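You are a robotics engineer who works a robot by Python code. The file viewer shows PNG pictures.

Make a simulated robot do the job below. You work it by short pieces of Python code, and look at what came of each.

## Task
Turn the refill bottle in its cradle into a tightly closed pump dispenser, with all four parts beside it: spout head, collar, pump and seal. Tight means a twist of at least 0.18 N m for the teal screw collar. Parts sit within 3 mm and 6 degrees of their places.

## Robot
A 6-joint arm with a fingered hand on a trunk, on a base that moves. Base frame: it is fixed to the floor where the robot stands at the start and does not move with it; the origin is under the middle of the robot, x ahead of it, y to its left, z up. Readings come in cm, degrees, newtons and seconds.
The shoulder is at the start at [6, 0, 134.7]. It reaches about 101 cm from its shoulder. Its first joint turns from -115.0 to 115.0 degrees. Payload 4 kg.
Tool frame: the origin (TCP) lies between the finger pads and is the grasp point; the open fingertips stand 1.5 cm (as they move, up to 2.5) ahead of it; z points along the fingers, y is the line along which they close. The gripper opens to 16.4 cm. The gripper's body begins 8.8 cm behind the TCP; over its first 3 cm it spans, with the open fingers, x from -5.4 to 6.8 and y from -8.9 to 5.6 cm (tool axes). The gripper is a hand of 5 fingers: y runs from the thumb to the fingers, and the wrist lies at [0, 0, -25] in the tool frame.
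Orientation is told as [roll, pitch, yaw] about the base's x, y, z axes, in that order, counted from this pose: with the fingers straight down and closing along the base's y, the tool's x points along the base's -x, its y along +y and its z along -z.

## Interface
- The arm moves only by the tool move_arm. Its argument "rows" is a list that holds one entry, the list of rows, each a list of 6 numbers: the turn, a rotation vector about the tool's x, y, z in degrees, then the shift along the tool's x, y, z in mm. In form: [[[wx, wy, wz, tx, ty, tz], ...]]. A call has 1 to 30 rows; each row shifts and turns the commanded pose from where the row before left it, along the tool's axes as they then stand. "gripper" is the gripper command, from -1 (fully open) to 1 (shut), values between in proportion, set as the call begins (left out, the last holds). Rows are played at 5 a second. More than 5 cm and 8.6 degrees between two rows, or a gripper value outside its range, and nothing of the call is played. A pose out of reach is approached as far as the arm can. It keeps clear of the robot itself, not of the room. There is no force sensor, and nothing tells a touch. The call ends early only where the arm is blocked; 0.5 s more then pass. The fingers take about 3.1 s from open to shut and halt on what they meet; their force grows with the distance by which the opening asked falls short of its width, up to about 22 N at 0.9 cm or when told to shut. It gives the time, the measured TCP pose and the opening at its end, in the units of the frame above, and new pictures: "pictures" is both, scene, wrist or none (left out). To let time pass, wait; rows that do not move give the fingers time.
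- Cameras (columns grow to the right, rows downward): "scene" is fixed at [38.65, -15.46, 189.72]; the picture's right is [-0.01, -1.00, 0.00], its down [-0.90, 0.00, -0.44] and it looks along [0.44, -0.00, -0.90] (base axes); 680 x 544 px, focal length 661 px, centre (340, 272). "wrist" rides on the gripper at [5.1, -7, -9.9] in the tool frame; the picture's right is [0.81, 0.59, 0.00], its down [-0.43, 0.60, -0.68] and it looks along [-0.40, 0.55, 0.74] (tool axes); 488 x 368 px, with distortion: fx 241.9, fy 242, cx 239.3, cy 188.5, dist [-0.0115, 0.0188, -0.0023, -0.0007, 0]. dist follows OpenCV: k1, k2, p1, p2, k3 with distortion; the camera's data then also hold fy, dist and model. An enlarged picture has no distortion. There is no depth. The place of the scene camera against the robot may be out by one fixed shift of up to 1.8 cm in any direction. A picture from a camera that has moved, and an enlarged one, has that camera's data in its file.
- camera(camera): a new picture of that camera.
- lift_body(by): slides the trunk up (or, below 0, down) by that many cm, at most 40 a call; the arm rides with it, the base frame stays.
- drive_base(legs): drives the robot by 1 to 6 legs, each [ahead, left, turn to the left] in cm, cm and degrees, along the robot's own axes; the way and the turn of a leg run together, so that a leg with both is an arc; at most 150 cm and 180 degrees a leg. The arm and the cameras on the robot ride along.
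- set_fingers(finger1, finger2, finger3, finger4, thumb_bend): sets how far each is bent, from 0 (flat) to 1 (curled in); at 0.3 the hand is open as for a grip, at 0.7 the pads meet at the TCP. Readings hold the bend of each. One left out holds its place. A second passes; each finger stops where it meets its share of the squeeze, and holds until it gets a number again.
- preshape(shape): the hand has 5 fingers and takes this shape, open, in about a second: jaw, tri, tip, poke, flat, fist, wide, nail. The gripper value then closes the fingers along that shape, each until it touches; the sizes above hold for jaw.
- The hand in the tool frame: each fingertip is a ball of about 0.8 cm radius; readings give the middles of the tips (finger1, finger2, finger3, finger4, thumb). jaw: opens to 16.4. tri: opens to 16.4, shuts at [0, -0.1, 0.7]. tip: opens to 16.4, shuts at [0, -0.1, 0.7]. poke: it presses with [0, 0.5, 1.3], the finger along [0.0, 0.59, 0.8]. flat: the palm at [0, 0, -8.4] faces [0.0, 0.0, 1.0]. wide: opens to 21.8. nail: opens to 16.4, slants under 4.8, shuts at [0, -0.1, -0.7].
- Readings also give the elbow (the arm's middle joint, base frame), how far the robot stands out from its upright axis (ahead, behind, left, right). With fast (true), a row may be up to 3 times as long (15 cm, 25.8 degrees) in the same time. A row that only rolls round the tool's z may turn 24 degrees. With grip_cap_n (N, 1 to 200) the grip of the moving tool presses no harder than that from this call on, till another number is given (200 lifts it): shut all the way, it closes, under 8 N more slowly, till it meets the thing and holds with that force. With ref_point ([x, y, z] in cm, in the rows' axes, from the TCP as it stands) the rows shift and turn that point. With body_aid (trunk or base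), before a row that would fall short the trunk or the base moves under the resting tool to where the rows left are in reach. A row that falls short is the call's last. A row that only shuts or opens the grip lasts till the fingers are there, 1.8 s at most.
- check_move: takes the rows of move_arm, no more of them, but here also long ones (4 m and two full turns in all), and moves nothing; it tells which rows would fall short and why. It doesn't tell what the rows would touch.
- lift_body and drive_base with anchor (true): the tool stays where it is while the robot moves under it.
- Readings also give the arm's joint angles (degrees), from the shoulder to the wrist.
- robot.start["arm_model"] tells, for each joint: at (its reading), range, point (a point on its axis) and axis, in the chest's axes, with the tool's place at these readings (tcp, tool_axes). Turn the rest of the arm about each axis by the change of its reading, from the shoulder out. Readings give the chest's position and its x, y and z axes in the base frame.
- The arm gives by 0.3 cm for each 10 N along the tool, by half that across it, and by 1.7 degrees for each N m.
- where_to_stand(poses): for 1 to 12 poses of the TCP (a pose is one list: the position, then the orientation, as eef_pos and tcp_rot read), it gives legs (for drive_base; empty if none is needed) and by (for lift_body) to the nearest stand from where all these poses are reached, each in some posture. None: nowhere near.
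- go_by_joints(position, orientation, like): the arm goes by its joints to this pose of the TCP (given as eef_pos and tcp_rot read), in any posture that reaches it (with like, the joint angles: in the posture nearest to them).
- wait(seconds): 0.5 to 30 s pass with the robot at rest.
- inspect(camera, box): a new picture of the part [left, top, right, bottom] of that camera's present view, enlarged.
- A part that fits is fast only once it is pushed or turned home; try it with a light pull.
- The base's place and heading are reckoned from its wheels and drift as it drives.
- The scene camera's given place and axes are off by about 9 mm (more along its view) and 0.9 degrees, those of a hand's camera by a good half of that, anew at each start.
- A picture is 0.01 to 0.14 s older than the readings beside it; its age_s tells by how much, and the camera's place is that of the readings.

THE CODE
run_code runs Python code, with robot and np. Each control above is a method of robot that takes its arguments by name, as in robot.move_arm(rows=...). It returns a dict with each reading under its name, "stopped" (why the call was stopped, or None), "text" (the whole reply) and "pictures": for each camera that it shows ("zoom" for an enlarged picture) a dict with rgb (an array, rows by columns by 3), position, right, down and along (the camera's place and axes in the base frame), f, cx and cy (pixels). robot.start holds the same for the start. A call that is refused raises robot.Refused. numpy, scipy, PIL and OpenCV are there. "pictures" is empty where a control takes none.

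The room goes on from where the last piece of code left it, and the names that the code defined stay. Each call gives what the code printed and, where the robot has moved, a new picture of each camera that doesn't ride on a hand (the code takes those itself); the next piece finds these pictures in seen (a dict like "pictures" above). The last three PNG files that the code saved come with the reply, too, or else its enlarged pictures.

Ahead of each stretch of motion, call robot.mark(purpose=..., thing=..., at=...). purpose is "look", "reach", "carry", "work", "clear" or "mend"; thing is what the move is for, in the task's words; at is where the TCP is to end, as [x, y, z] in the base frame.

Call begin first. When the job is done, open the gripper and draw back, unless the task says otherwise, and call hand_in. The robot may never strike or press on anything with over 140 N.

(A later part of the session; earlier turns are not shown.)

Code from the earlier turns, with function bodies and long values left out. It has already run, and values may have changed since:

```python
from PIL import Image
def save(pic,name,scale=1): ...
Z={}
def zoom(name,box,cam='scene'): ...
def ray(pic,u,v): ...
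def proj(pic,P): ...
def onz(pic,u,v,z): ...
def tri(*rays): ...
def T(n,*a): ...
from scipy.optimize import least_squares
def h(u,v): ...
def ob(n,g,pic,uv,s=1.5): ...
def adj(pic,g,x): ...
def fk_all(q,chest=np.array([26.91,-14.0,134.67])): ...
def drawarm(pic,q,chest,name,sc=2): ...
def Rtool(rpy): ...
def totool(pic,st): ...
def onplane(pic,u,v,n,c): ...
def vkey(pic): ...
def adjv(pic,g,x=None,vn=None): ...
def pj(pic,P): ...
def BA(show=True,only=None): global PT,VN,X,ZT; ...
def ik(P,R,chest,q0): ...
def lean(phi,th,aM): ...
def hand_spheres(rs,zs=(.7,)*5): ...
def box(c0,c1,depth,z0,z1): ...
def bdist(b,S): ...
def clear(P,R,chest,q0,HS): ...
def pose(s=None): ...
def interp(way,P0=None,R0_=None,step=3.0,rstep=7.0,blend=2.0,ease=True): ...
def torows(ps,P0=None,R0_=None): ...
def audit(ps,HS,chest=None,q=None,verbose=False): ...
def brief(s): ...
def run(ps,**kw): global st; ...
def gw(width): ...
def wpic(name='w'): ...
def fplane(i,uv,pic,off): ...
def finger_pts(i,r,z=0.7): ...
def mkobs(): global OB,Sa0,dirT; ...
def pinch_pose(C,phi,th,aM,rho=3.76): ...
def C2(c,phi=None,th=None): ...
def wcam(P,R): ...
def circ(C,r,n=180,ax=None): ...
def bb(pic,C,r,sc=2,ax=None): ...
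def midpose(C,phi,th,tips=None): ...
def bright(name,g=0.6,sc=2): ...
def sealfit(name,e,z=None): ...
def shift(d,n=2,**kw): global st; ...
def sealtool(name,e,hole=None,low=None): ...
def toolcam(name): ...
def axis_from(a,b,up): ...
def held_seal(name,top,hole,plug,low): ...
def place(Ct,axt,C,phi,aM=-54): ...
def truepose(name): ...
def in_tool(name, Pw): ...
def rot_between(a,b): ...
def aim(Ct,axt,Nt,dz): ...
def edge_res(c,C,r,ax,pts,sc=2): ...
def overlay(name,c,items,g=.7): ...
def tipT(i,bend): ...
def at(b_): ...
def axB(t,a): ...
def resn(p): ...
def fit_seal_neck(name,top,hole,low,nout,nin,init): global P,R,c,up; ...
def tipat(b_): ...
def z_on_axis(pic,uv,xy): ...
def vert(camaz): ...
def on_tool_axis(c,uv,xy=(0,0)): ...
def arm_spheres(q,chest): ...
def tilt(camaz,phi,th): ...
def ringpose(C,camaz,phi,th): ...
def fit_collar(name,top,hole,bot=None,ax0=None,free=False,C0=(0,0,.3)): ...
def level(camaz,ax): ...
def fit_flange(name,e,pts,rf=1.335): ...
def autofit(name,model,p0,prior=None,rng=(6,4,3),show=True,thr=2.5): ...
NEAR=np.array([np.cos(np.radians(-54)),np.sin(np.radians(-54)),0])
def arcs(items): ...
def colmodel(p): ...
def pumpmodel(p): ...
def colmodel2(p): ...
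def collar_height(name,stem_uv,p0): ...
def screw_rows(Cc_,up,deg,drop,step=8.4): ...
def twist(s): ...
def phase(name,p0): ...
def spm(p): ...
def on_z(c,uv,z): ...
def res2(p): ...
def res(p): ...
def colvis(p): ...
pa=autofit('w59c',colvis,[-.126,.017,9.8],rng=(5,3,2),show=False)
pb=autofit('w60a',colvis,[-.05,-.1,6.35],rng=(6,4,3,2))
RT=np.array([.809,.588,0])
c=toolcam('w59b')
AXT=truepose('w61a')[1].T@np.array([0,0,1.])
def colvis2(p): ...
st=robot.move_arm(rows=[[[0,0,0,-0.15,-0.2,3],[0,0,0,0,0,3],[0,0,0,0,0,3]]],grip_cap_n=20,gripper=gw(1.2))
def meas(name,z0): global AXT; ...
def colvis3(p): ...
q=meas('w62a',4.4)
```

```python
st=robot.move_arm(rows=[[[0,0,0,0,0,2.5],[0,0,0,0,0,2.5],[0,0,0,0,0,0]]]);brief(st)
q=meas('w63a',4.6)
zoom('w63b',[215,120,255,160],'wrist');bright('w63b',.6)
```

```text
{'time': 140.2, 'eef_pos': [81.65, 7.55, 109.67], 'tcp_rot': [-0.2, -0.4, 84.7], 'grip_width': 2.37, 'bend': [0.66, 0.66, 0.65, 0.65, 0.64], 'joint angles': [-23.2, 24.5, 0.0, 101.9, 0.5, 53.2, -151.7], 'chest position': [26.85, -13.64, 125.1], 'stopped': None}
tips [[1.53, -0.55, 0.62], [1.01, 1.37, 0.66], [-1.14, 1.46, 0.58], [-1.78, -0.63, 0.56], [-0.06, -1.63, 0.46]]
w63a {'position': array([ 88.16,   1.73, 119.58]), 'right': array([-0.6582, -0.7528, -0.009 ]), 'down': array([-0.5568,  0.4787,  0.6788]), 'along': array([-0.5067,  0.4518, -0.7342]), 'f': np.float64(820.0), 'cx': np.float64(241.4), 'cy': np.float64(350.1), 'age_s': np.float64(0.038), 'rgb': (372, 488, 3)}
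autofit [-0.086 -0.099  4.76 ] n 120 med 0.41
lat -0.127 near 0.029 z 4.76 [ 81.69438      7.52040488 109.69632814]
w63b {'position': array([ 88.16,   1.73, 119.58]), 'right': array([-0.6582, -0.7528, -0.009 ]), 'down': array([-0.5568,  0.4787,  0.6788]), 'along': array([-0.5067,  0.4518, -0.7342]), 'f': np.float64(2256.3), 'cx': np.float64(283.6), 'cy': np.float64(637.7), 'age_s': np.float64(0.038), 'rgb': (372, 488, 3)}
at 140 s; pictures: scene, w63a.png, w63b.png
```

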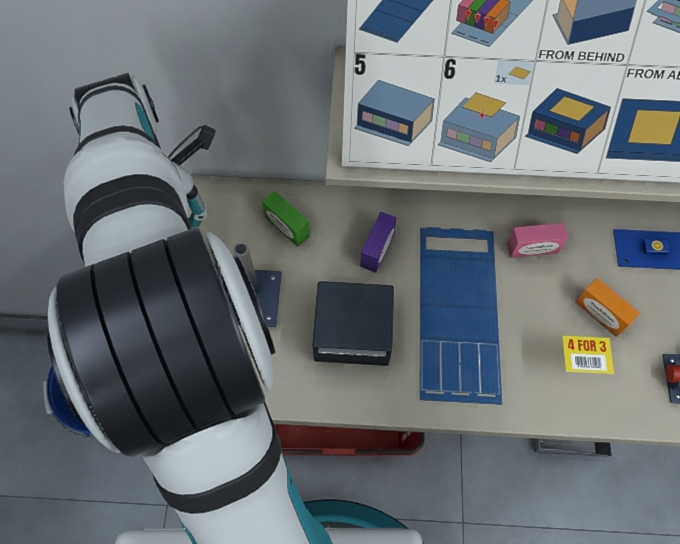

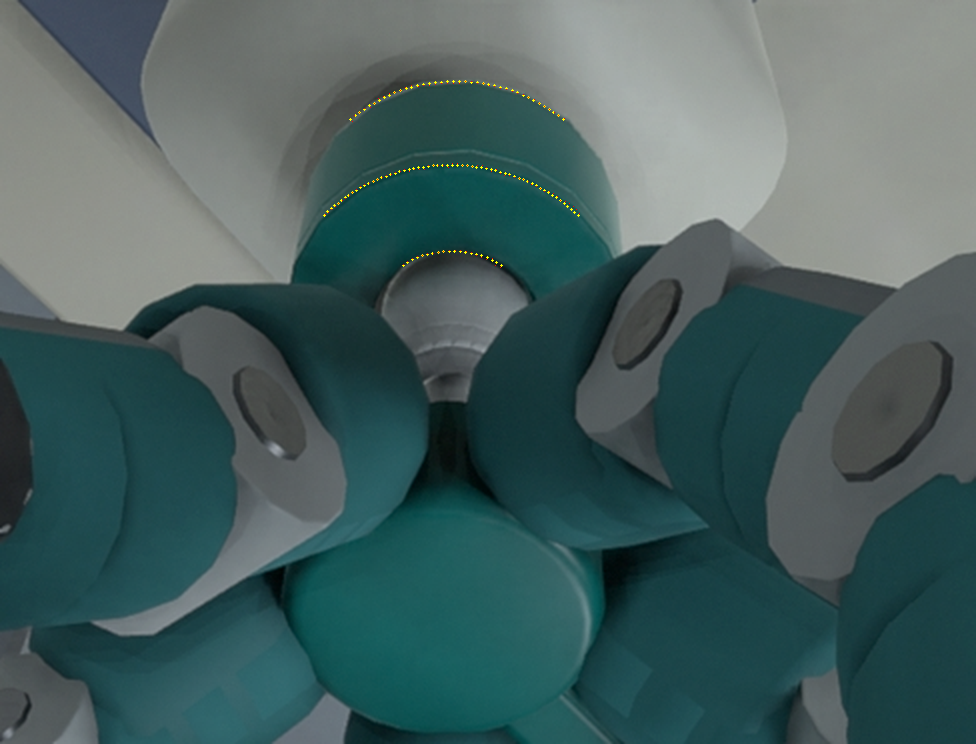

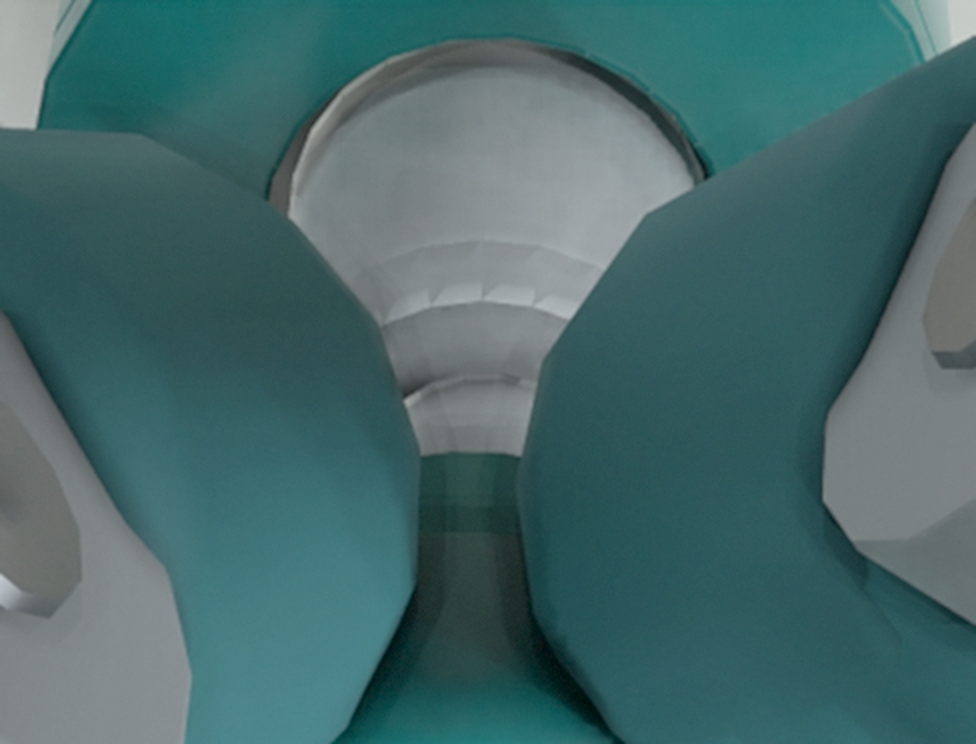

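```python
st=robot.move_arm(rows=[[[0,0,0,0,0,2.5],[0,0,0,0,0,2.5],[0,0,0,0,0,0]]],grip_cap_n=22,gripper=gw(1.0));brief(st)
q=meas('w64a',4.6)
zoom('w64b',[215,120,255,160],'wrist');bright('w64b',.6)
```

```text
{'time': 140.9, 'eef_pos': [81.64, 7.58, 109.62], 'tcp_rot': [-0.3, -0.4, 84.8], 'grip_width': 2.4, 'bend': [0.66, 0.66, 0.65, 0.65, 0.64], 'joint angles': [-23.3, 24.7, 0.0, 101.8, 0.4, 53.0, -151.6], 'chest position': [26.75, -13.83, 125.12], 'stopped': None}
tips [[1.53, -0.55, 0.62], [1.09, 1.39, 0.6], [-1.14, 1.46, 0.58], [-1.78, -0.63, 0.56], [-0.06, -1.63, 0.46]]
w64a {'position': array([ 88.1 ,   1.75, 119.45]), 'right': array([-0.6586, -0.7525, -0.009 ]), 'down': array([-0.5573,  0.4797,  0.6778]), 'along': array([-0.5056,  0.4514, -0.7352]), 'f': np.float64(820.0), 'cx': np.float64(241.4), 'cy': np.float64(350.1), 'age_s': np.float64(0.039), 'rgb': (372, 488, 3)}
autofit [-0.076 -0.049  4.817] n 120 med 0.37
lat -0.09 near -0.005 z 4.817 [ 81.64850664   7.53459348 109.55370212]
w64b {'position': array([ 88.1 ,   1.75, 119.45]), 'right': array([-0.6586, -0.7525, -0.009 ]), 'down': array([-0.5573,  0.4797,  0.6778]), 'along': array([-0.5056,  0.4514, -0.7352]), 'f': np.float64(2256.3), 'cx': np.float64(283.6), 'cy': np.float64(637.7), 'age_s': np.float64(0.039), 'rgb': (372, 488, 3)}
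at 141 s; pictures: scene, w64a.png, w64b.png
```

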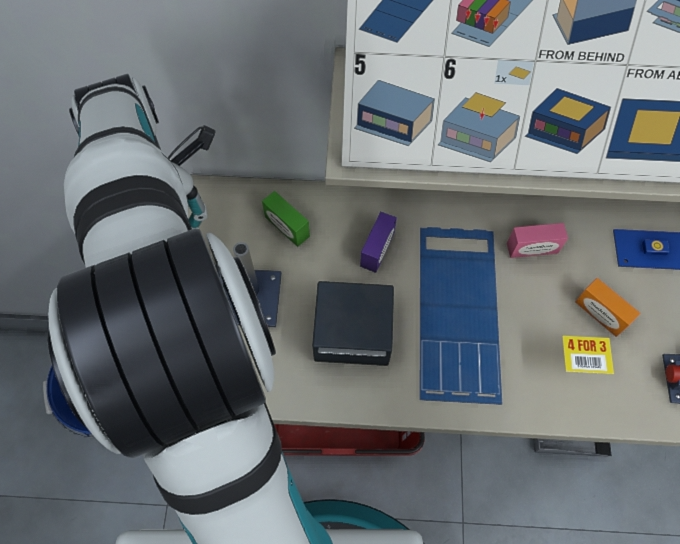

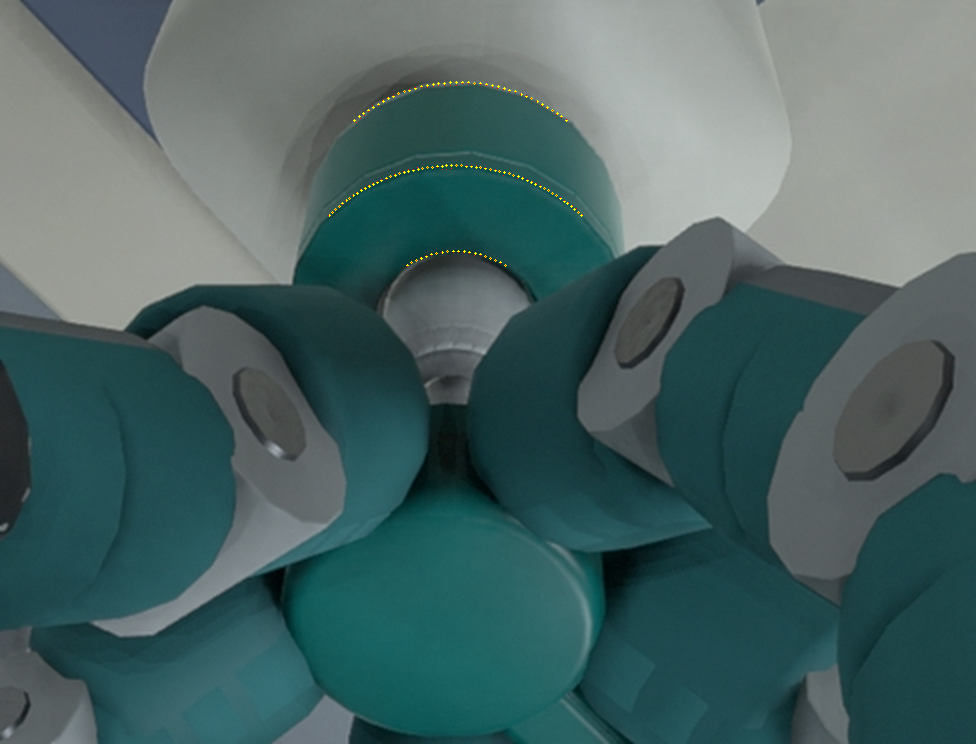

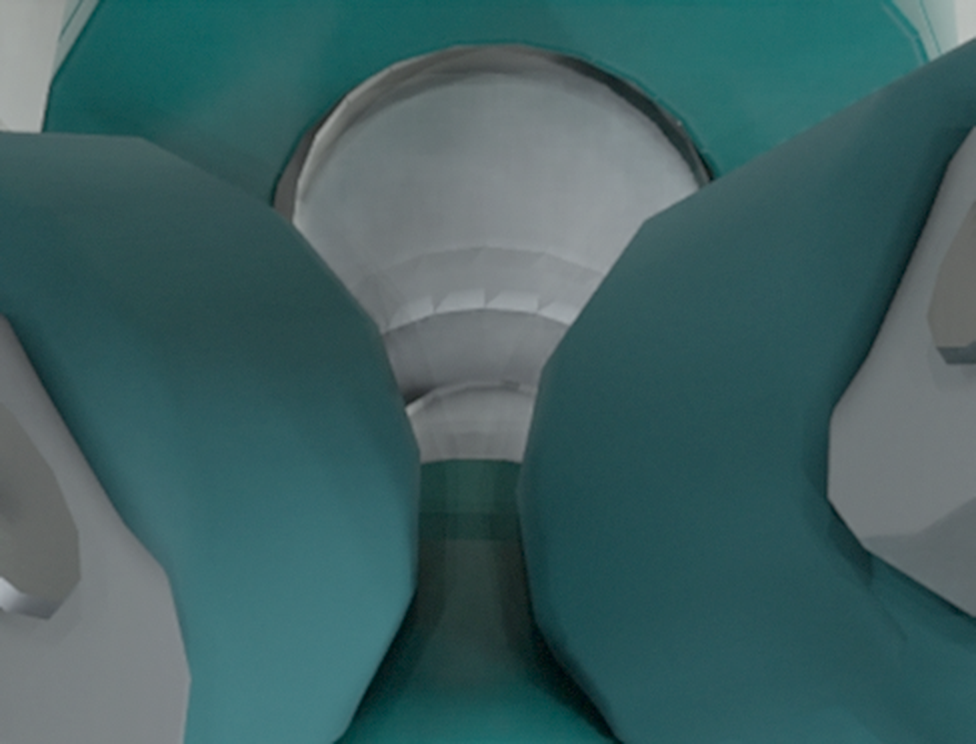

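```python
robot.mark(purpose='work',thing='spout head',at=[81.6,7.55,110.0])
st=robot.move_arm(rows=[[[0,0,0,0,0,-6],[0,0,0,0,0,-6],[0,0,0,0,0,-3.5]]]);brief(st)
q=meas('w65a',4.8)
zoom('w65b',[215,120,255,160],'wrist');bright('w65b',.6)
wpic('w65')
```

```text
{'time': 142.0, 'eef_pos': [81.3, 7.61, 109.79], 'tcp_rot': [0.2, -0.3, 84.8], 'grip_width': 2.39, 'bend': [0.66, 0.66, 0.65, 0.65, 0.64], 'joint angles': [-23.2, 24.0, 0.0, 102.1, 0.4, 53.7, -151.7], 'chest position': [26.92, -13.6, 125.14], 'stopped': None}
tips [[1.53, -0.55, 0.62], [1.09, 1.39, 0.6], [-1.14, 1.46, 0.58], [-1.78, -0.63, 0.56], [-0.06, -1.63, 0.46]]
w65a {'position': array([ 88.11,   1.83, 119.8 ]), 'right': array([-0.6586, -0.7524, -0.0014]), 'down': array([-0.5514,  0.4814,  0.6813]), 'along': array([-0.512 ,  0.4495, -0.732 ]), 'f': np.float64(820.0), 'cx': np.float64(241.4), 'cy': np.float64(350.1), 'age_s': np.float64(0.022), 'rgb': (372, 488, 3)}
autofit [-0.093 -0.106  4.872] n 120 med 0.41
lat -0.138 near 0.031 z 4.872 [ 81.57316813   7.5891728  109.94496282]
w65b {'position': array([ 88.11,   1.83, 119.8 ]), 'right': array([-0.6586, -0.7524, -0.0014]), 'down': array([-0.5514,  0.4814,  0.6813]), 'along': array([-0.512 ,  0.4495, -0.732 ]), 'f': np.float64(2256.3), 'cx': np.float64(283.6), 'cy': np.float64(637.7), 'age_s': np.float64(0.022), 'rgb': (372, 488, 3)}
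at 142 s; pictures: scene, w65a.png, w65b.png, w65.png
```

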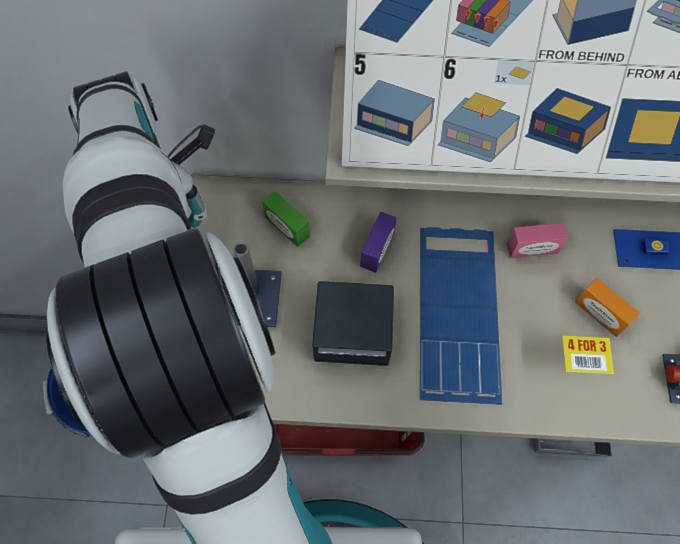

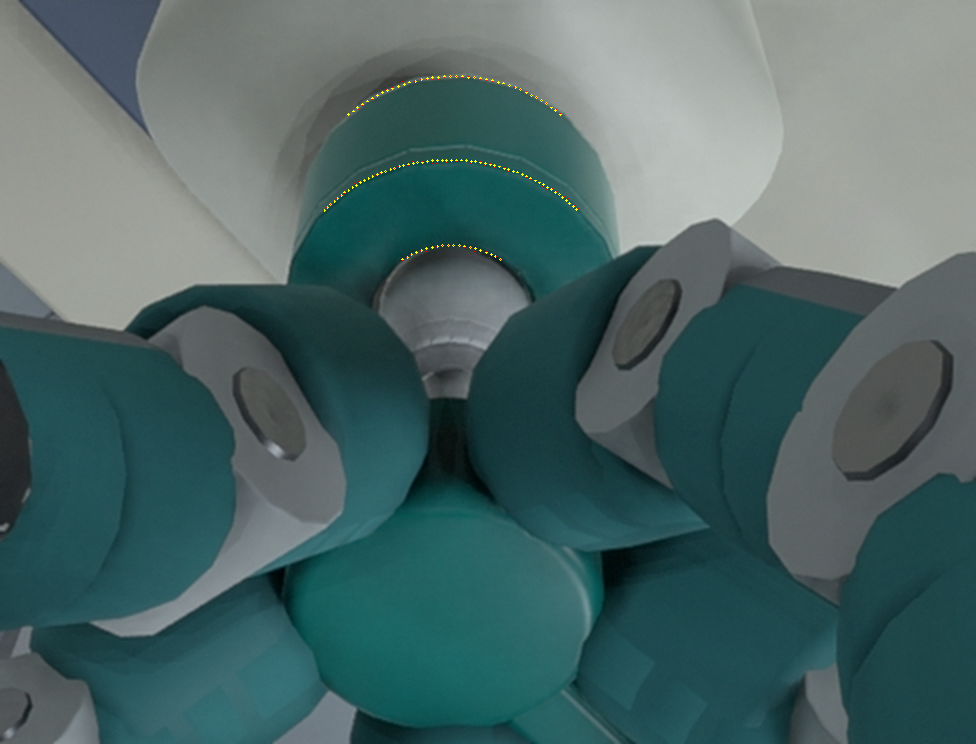

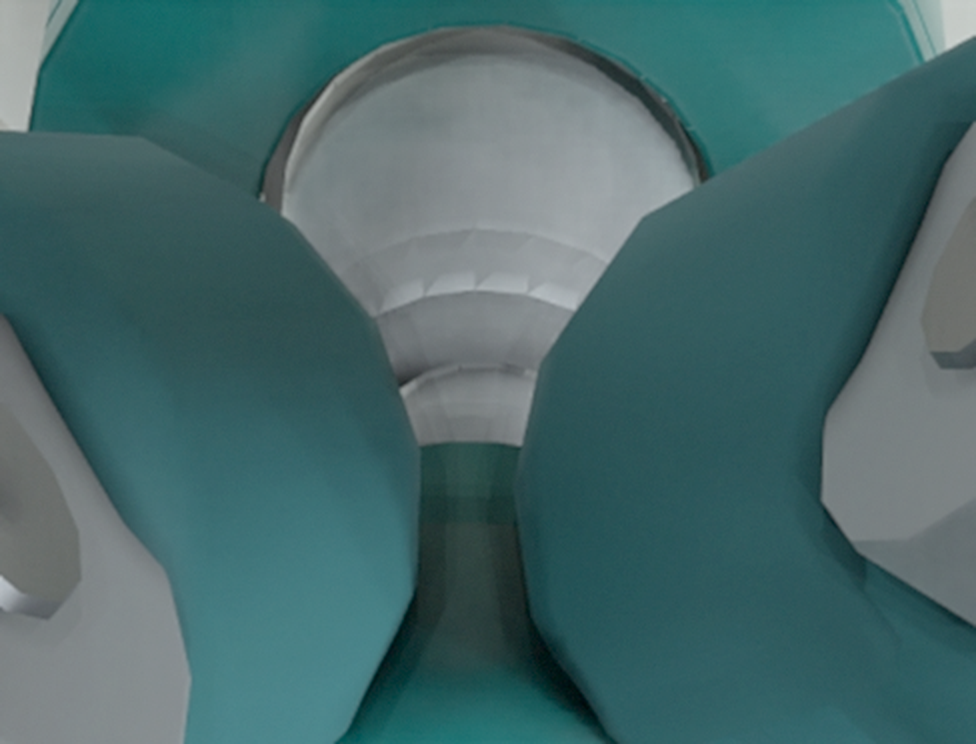

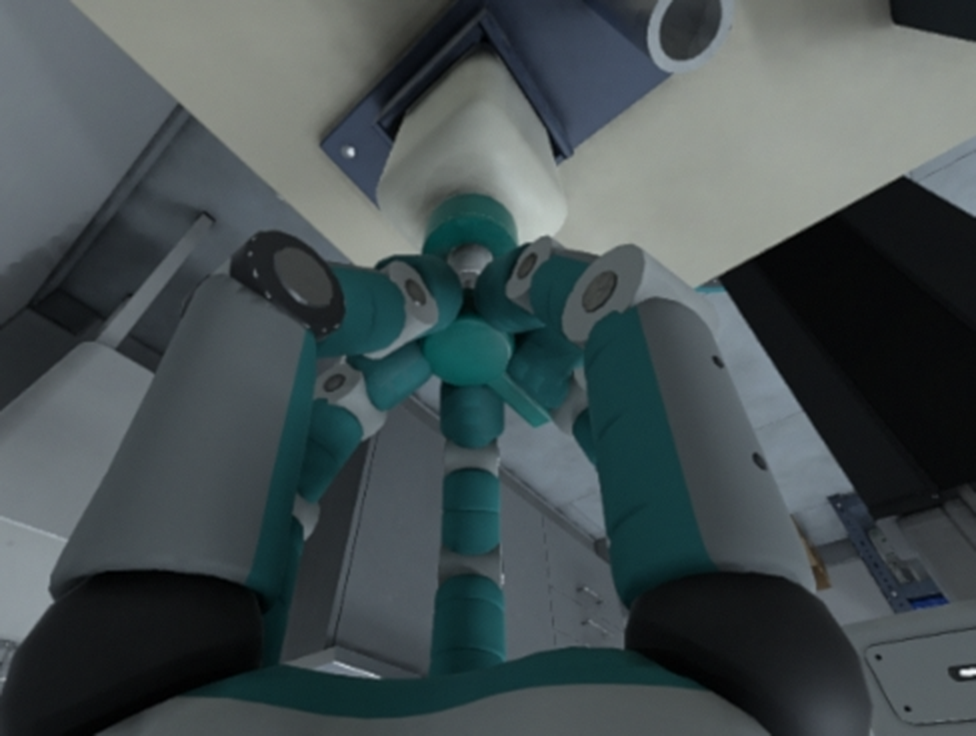

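```python
st=robot.move_arm(rows=[[[0,0,0,0,0,-3]]]);brief(st)
q=meas('w66a',4.85)
zoom('w66b',[215,120,255,160],'wrist');bright('w66b',.6)
wpic('w66')
```

```text
{'time': 142.5, 'eef_pos': [81.47, 7.49, 110.29], 'tcp_rot': [0.2, -0.3, 84.8], 'grip_width': 2.39, 'bend': [0.66, 0.66, 0.65, 0.65, 0.64], 'joint angles': [-23.2, 23.8, 0.0, 101.9, 0.4, 54.2, -151.7], 'chest position': [26.92, -13.6, 125.15], 'stopped': None}
tips [[1.53, -0.55, 0.62], [1.09, 1.39, 0.6], [-1.14, 1.46, 0.58], [-1.78, -0.63, 0.56], [-0.06, -1.63, 0.46]]
w66a {'position': array([ 88.07,   1.78, 120.13]), 'right': array([-0.6585, -0.7525, -0.0031]), 'down': array([-0.5523,  0.4806,  0.6812]), 'along': array([-0.5112,  0.4503, -0.732 ]), 'f': np.float64(820.0), 'cx': np.float64(241.4), 'cy': np.float64(350.1), 'age_s': np.float64(0.039), 'rgb': (372, 488, 3)}
autofit [-0.084 -0.129  4.806] n 119 med 0.44
lat -0.144 near 0.055 z 4.806 [ 81.54415629   7.55000637 110.27401753]
w66b {'position': array([ 88.07,   1.78, 120.13]), 'right': array([-0.6585, -0.7525, -0.0031]), 'down': array([-0.5523,  0.4806,  0.6812]), 'along': array([-0.5112,  0.4503, -0.732 ]), 'f': np.float64(2256.3), 'cx': np.float64(283.6), 'cy': np.float64(637.7), 'age_s': np.float64(0.039), 'rgb': (372, 488, 3)}
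at 143 s; pictures: scene, w66a.png, w66b.png, w66.png
```

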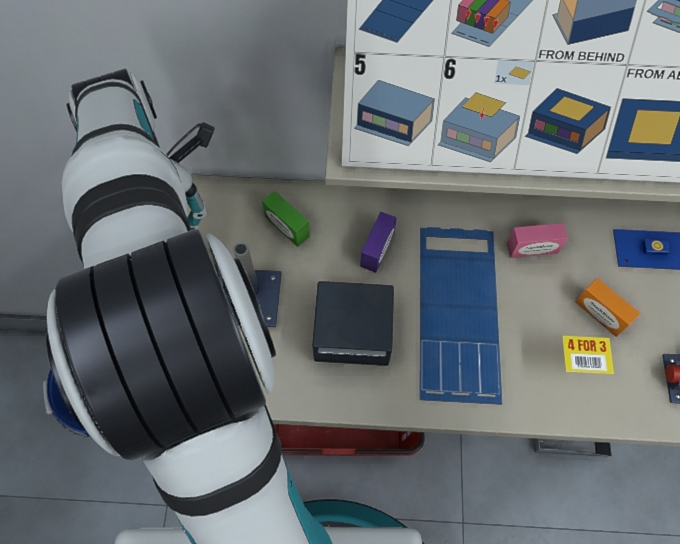

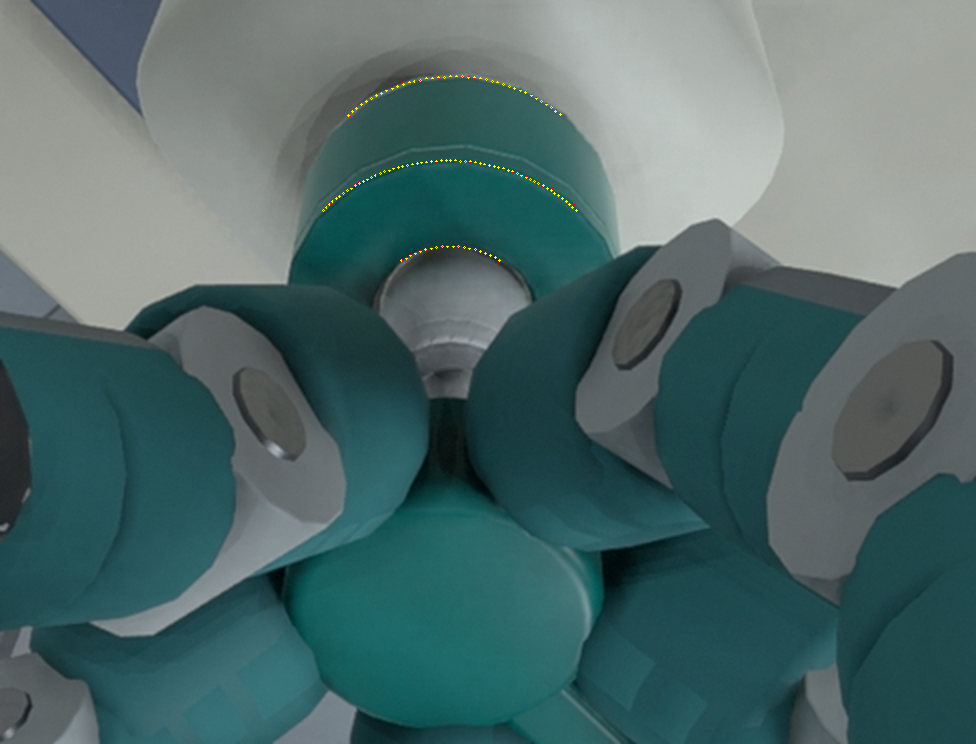

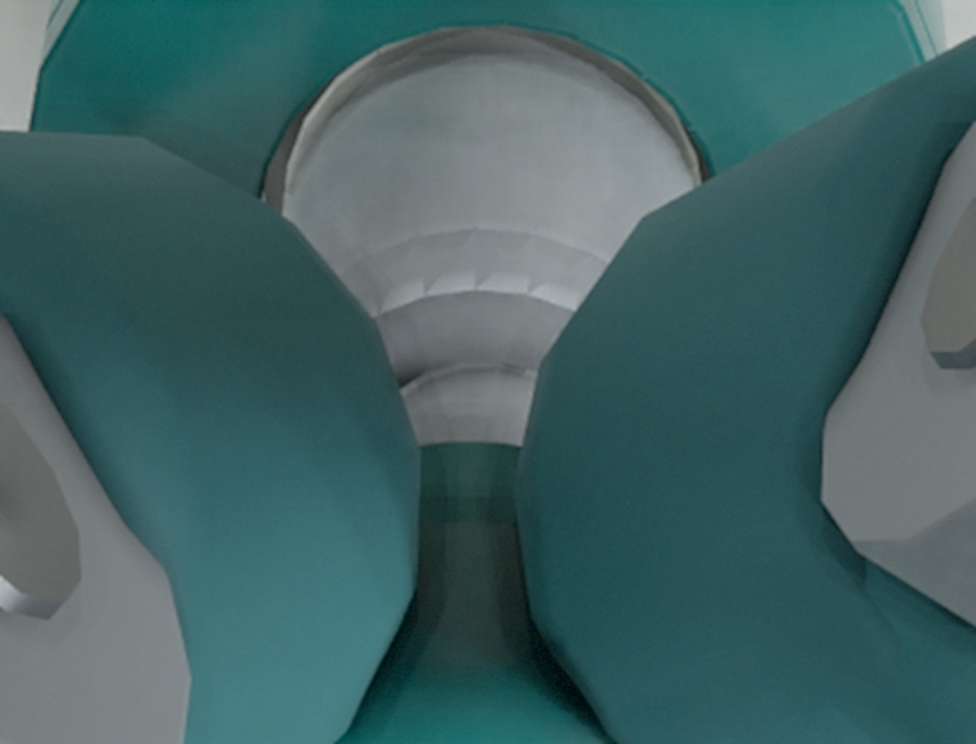

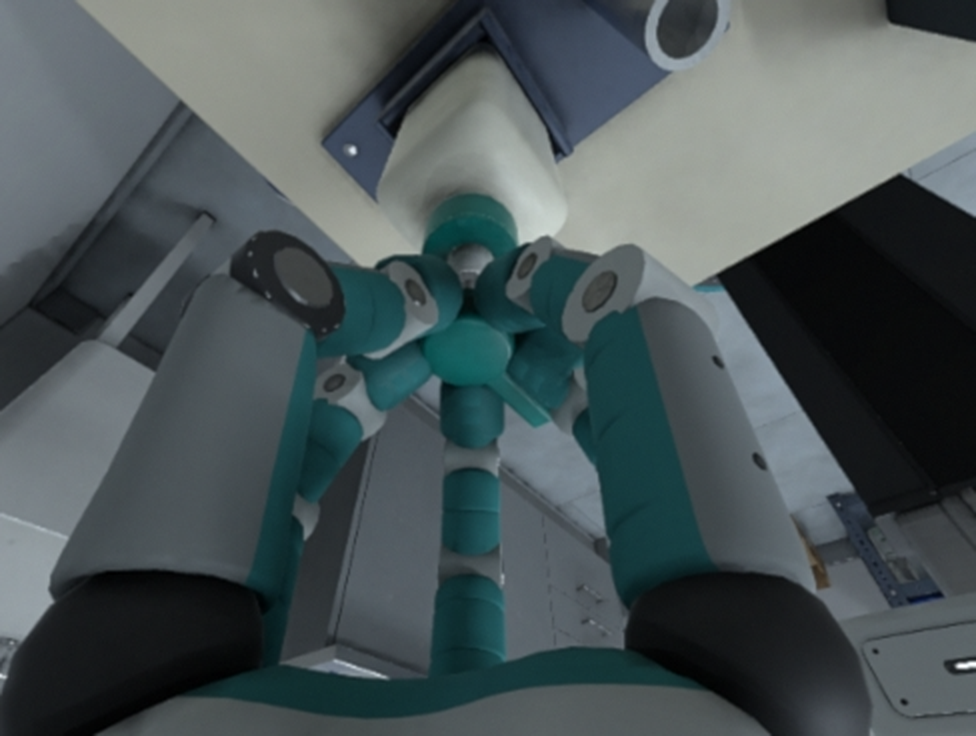

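```python
robot.mark(purpose='carry',thing='pump dispenser',at=[81.6,7.55,109.7])
st=robot.move_arm(rows=[[[0,0,0,0,0,3.5],[0,0,0,0,0,2.8]]]);brief(st)
zoom('w67a',[180,85,300,195],'wrist')
robot.mark(purpose='clear',thing='spout head',at=[79.5,4.0,124.0])
P,R=pose()
way=[(P+[0,0,5.0],R,1.8),((81.2,6.8,120.5),R,3.2),((79.5,4.0,124.0),R,3.0)]
ps=interp(way)
audit(ps,hand_spheres([9.0]*5))
```

```text
{'time': 143.4, 'eef_pos': [81.52, 7.51, 109.79], 'tcp_rot': [0.2, -0.3, 84.8], 'grip_width': 2.39, 'bend': [0.66, 0.66, 0.65, 0.65, 0.64], 'joint angles': [-23.2, 24.2, 0.0, 102.2, 0.5, 53.5, -151.7], 'chest position': [26.92, -13.61, 125.16], 'stopped': None}
tips [[1.53, -0.55, 0.62], [1.09, 1.39, 0.6], [-1.14, 1.46, 0.58], [-1.78, -0.63, 0.56], [-0.06, -1.63, 0.46]]
w67a {'position': array([ 88.  ,   1.74, 119.64]), 'right': array([-0.6579, -0.7531, -0.0035]), 'down': array([-0.554 ,  0.4808,  0.6796]), 'along': array([-0.5102,  0.4491, -0.7335]), 'f': np.float64(820.0), 'cx': np.float64(241.4), 'cy': np.float64(350.1), 'age_s': np.float64(0.023), 'rgb': (372, 488, 3)}
8 rows; clear {'pump': 7.65, 'holder': 5.59, 'collar': 7.24} qmin [ -23.   11.    0.   98.    0.   55. -154.] qmax [ -20.   24.    0.  101.    0.   70. -152.] qend [ -20.   11.    0.   99.    0.   70. -154.]
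at 143 s; pictures: scene, w67a.png
```

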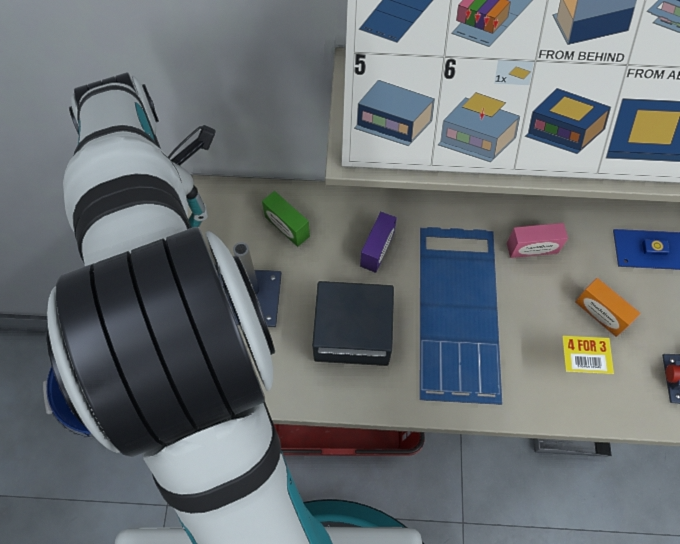

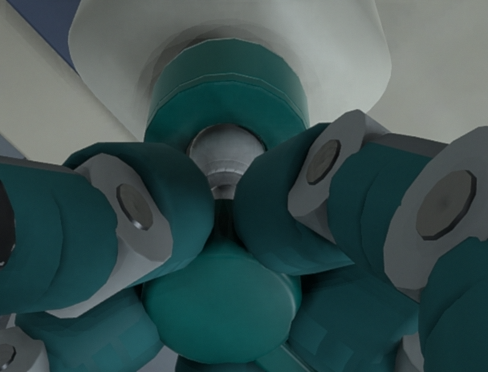

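```python
rows=[[0,0,0,0,0,0]]*4+torows(ps)
st=robot.move_arm(rows=[rows],gripper=-1,grip_cap_n=200);brief(st)
wpic('w68')
c=adjv(Z['w68'],'w');u=pj(c,np.array([[81.6,7.55,104.0]]))[0];print(u)
x0=int(np.clip(u[0]-60,0,368));y0=int(np.clip(u[1]-50,0,268))
zoom('w68a',[x0,y0,x0+120,y0+100],'wrist');bright('w68a',.8)
```

```text
{'time': 149.0, 'eef_pos': [79.36, 4.2, 124.11], 'tcp_rot': [0.1, -0.3, 84.8], 'grip_width': 16.35, 'bend': [0.3, 0.3, 0.3, 0.3, 0.3], 'joint angles': [-20.6, 10.7, 0.0, 99.0, 0.4, 70.1, -154.2], 'chest position': [26.87, -13.64, 125.15], 'stopped': None}
tips [[8.52, -2.79, 0.67], [5.29, 7.18, 0.57], [-5.35, 7.3, 0.63], [-8.61, -2.8, 0.59], [-0.03, -9.1, 0.69]]
[207.04389603  71.12462764]
w68a {'position': array([ 86.04,  -1.52, 133.84]), 'right': array([-0.6586, -0.7525, -0.005 ]), 'down': array([-0.5547,  0.481 ,  0.679 ]), 'along': array([-0.5085,  0.45  , -0.7342]), 'f': np.float64(905.1), 'cx': np.float64(364.6), 'cy': np.float64(624.2), 'age_s': np.float64(0.043), 'rgb': (372, 488, 3)}
at 149 s; pictures: scene, w68.png, w68a.png
```

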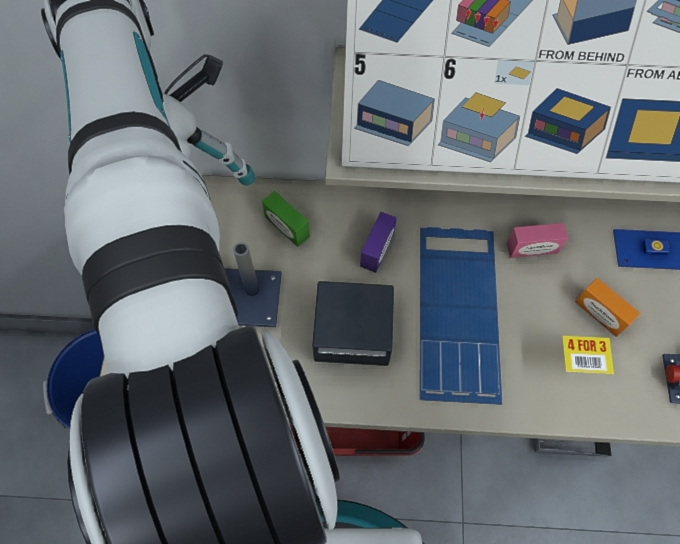

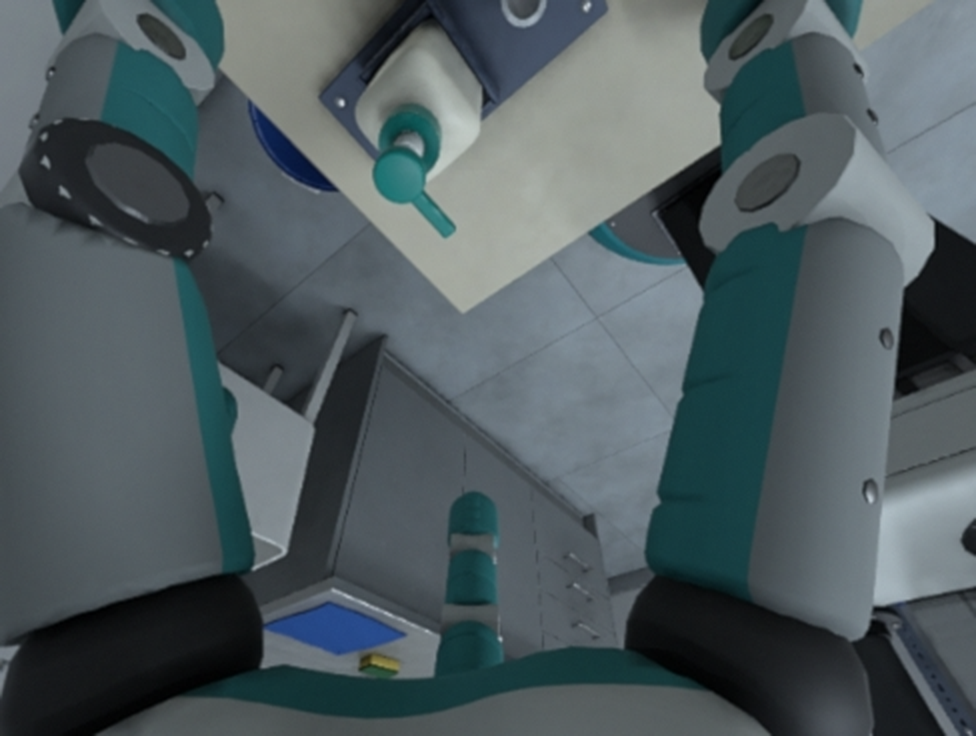

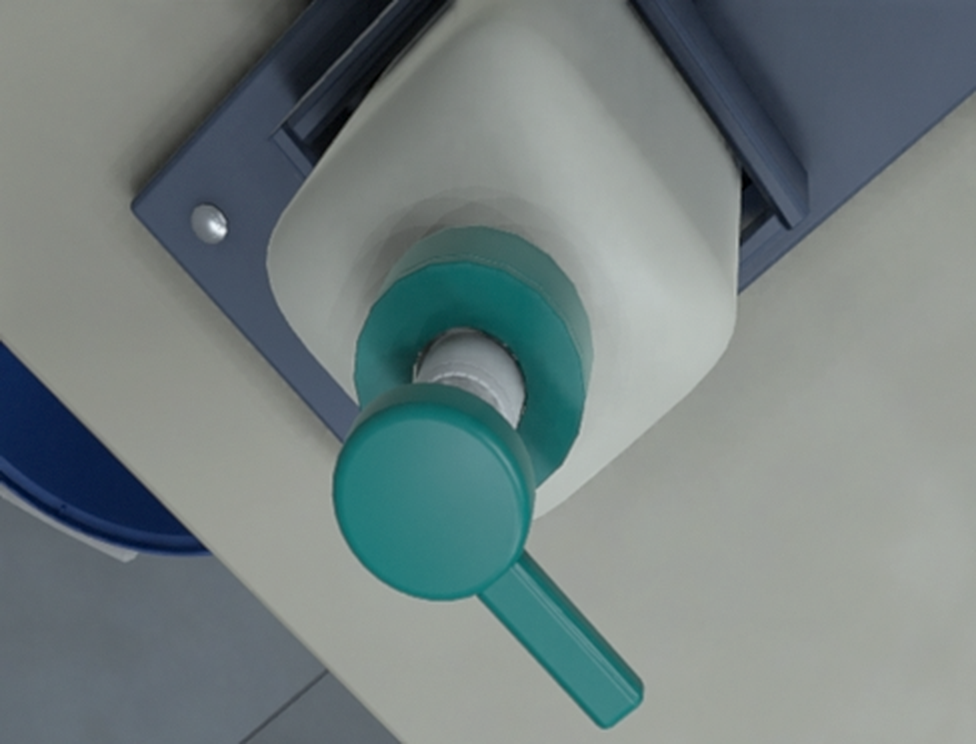

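```python
c=toolcam('w68a');P,R=truepose('w68a');AXT=R.T@np.array([0,0,1.])
def colv(p):
    return arcs([(p[:3],1.755,AXT,-95,95,80),(p[:3],.858,AXT,-70,70,30),(p[:3]-1.962*AXT,1.755,AXT,-40,40,30)])
p0=R.T@(np.array([81.6,7.55,105.0])-P)
q=autofit('w68a',colv,p0,prior=lambda q:[((P+R@q)[2]-105.0)/.03],rng=(10,6,4,3),show=False);print('collar',np.round(P+R@q,2))
def hv(p): return arcs([(p[:3],1.318,AXT,75,285,70),(p[:3]-.83*AXT,1.318,AXT,-50,50,30)])
p0=R.T@(np.array([81.6,7.55,109.55])-P)
q2=autofit('w68a',hv,p0,prior=lambda q:[((P+R@q)[2]-109.55)/.05],rng=(10,6,4,3));print('head',np.round(P+R@q2,2))
a=np.asarray(robot.start['pictures']['scene']['rgb']);b=np.asarray(robot.camera(camera='scene')['pictures']['scene']['rgb'])
Image.fromarray(np.concatenate([a,b],1).astype('uint8')).save('cmp.png')
```

```text
autofit [-3.459 -1.902 18.972] n 138 med 0.27
collar [ 81.79   7.61 105.01]
autofit [-3.515 -1.858 14.435] n 100 med 0.25
head [ 81.75   7.65 109.54]
at 149 s; pictures: w68a.png, cmp.png
```

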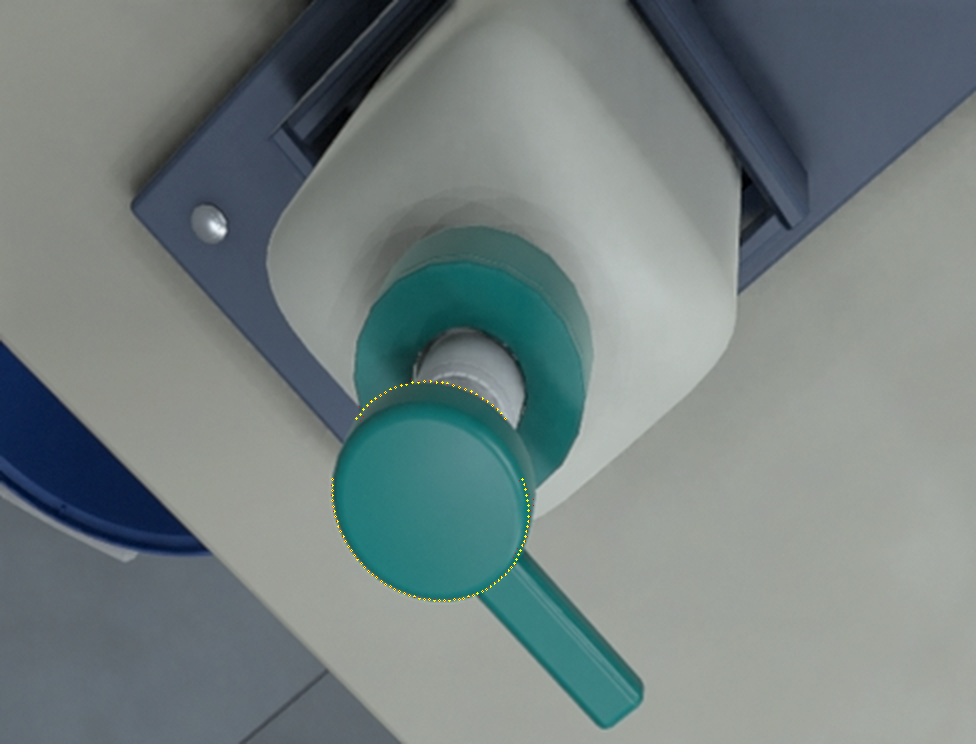

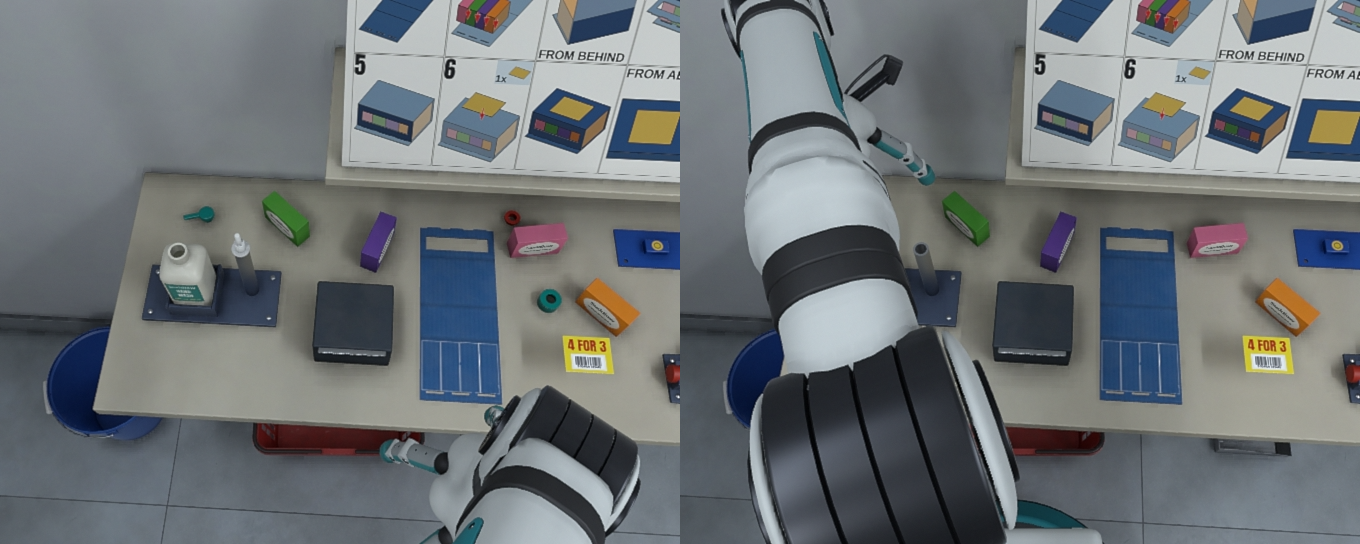

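Request:
hand_in()

```text
Handed in.
```

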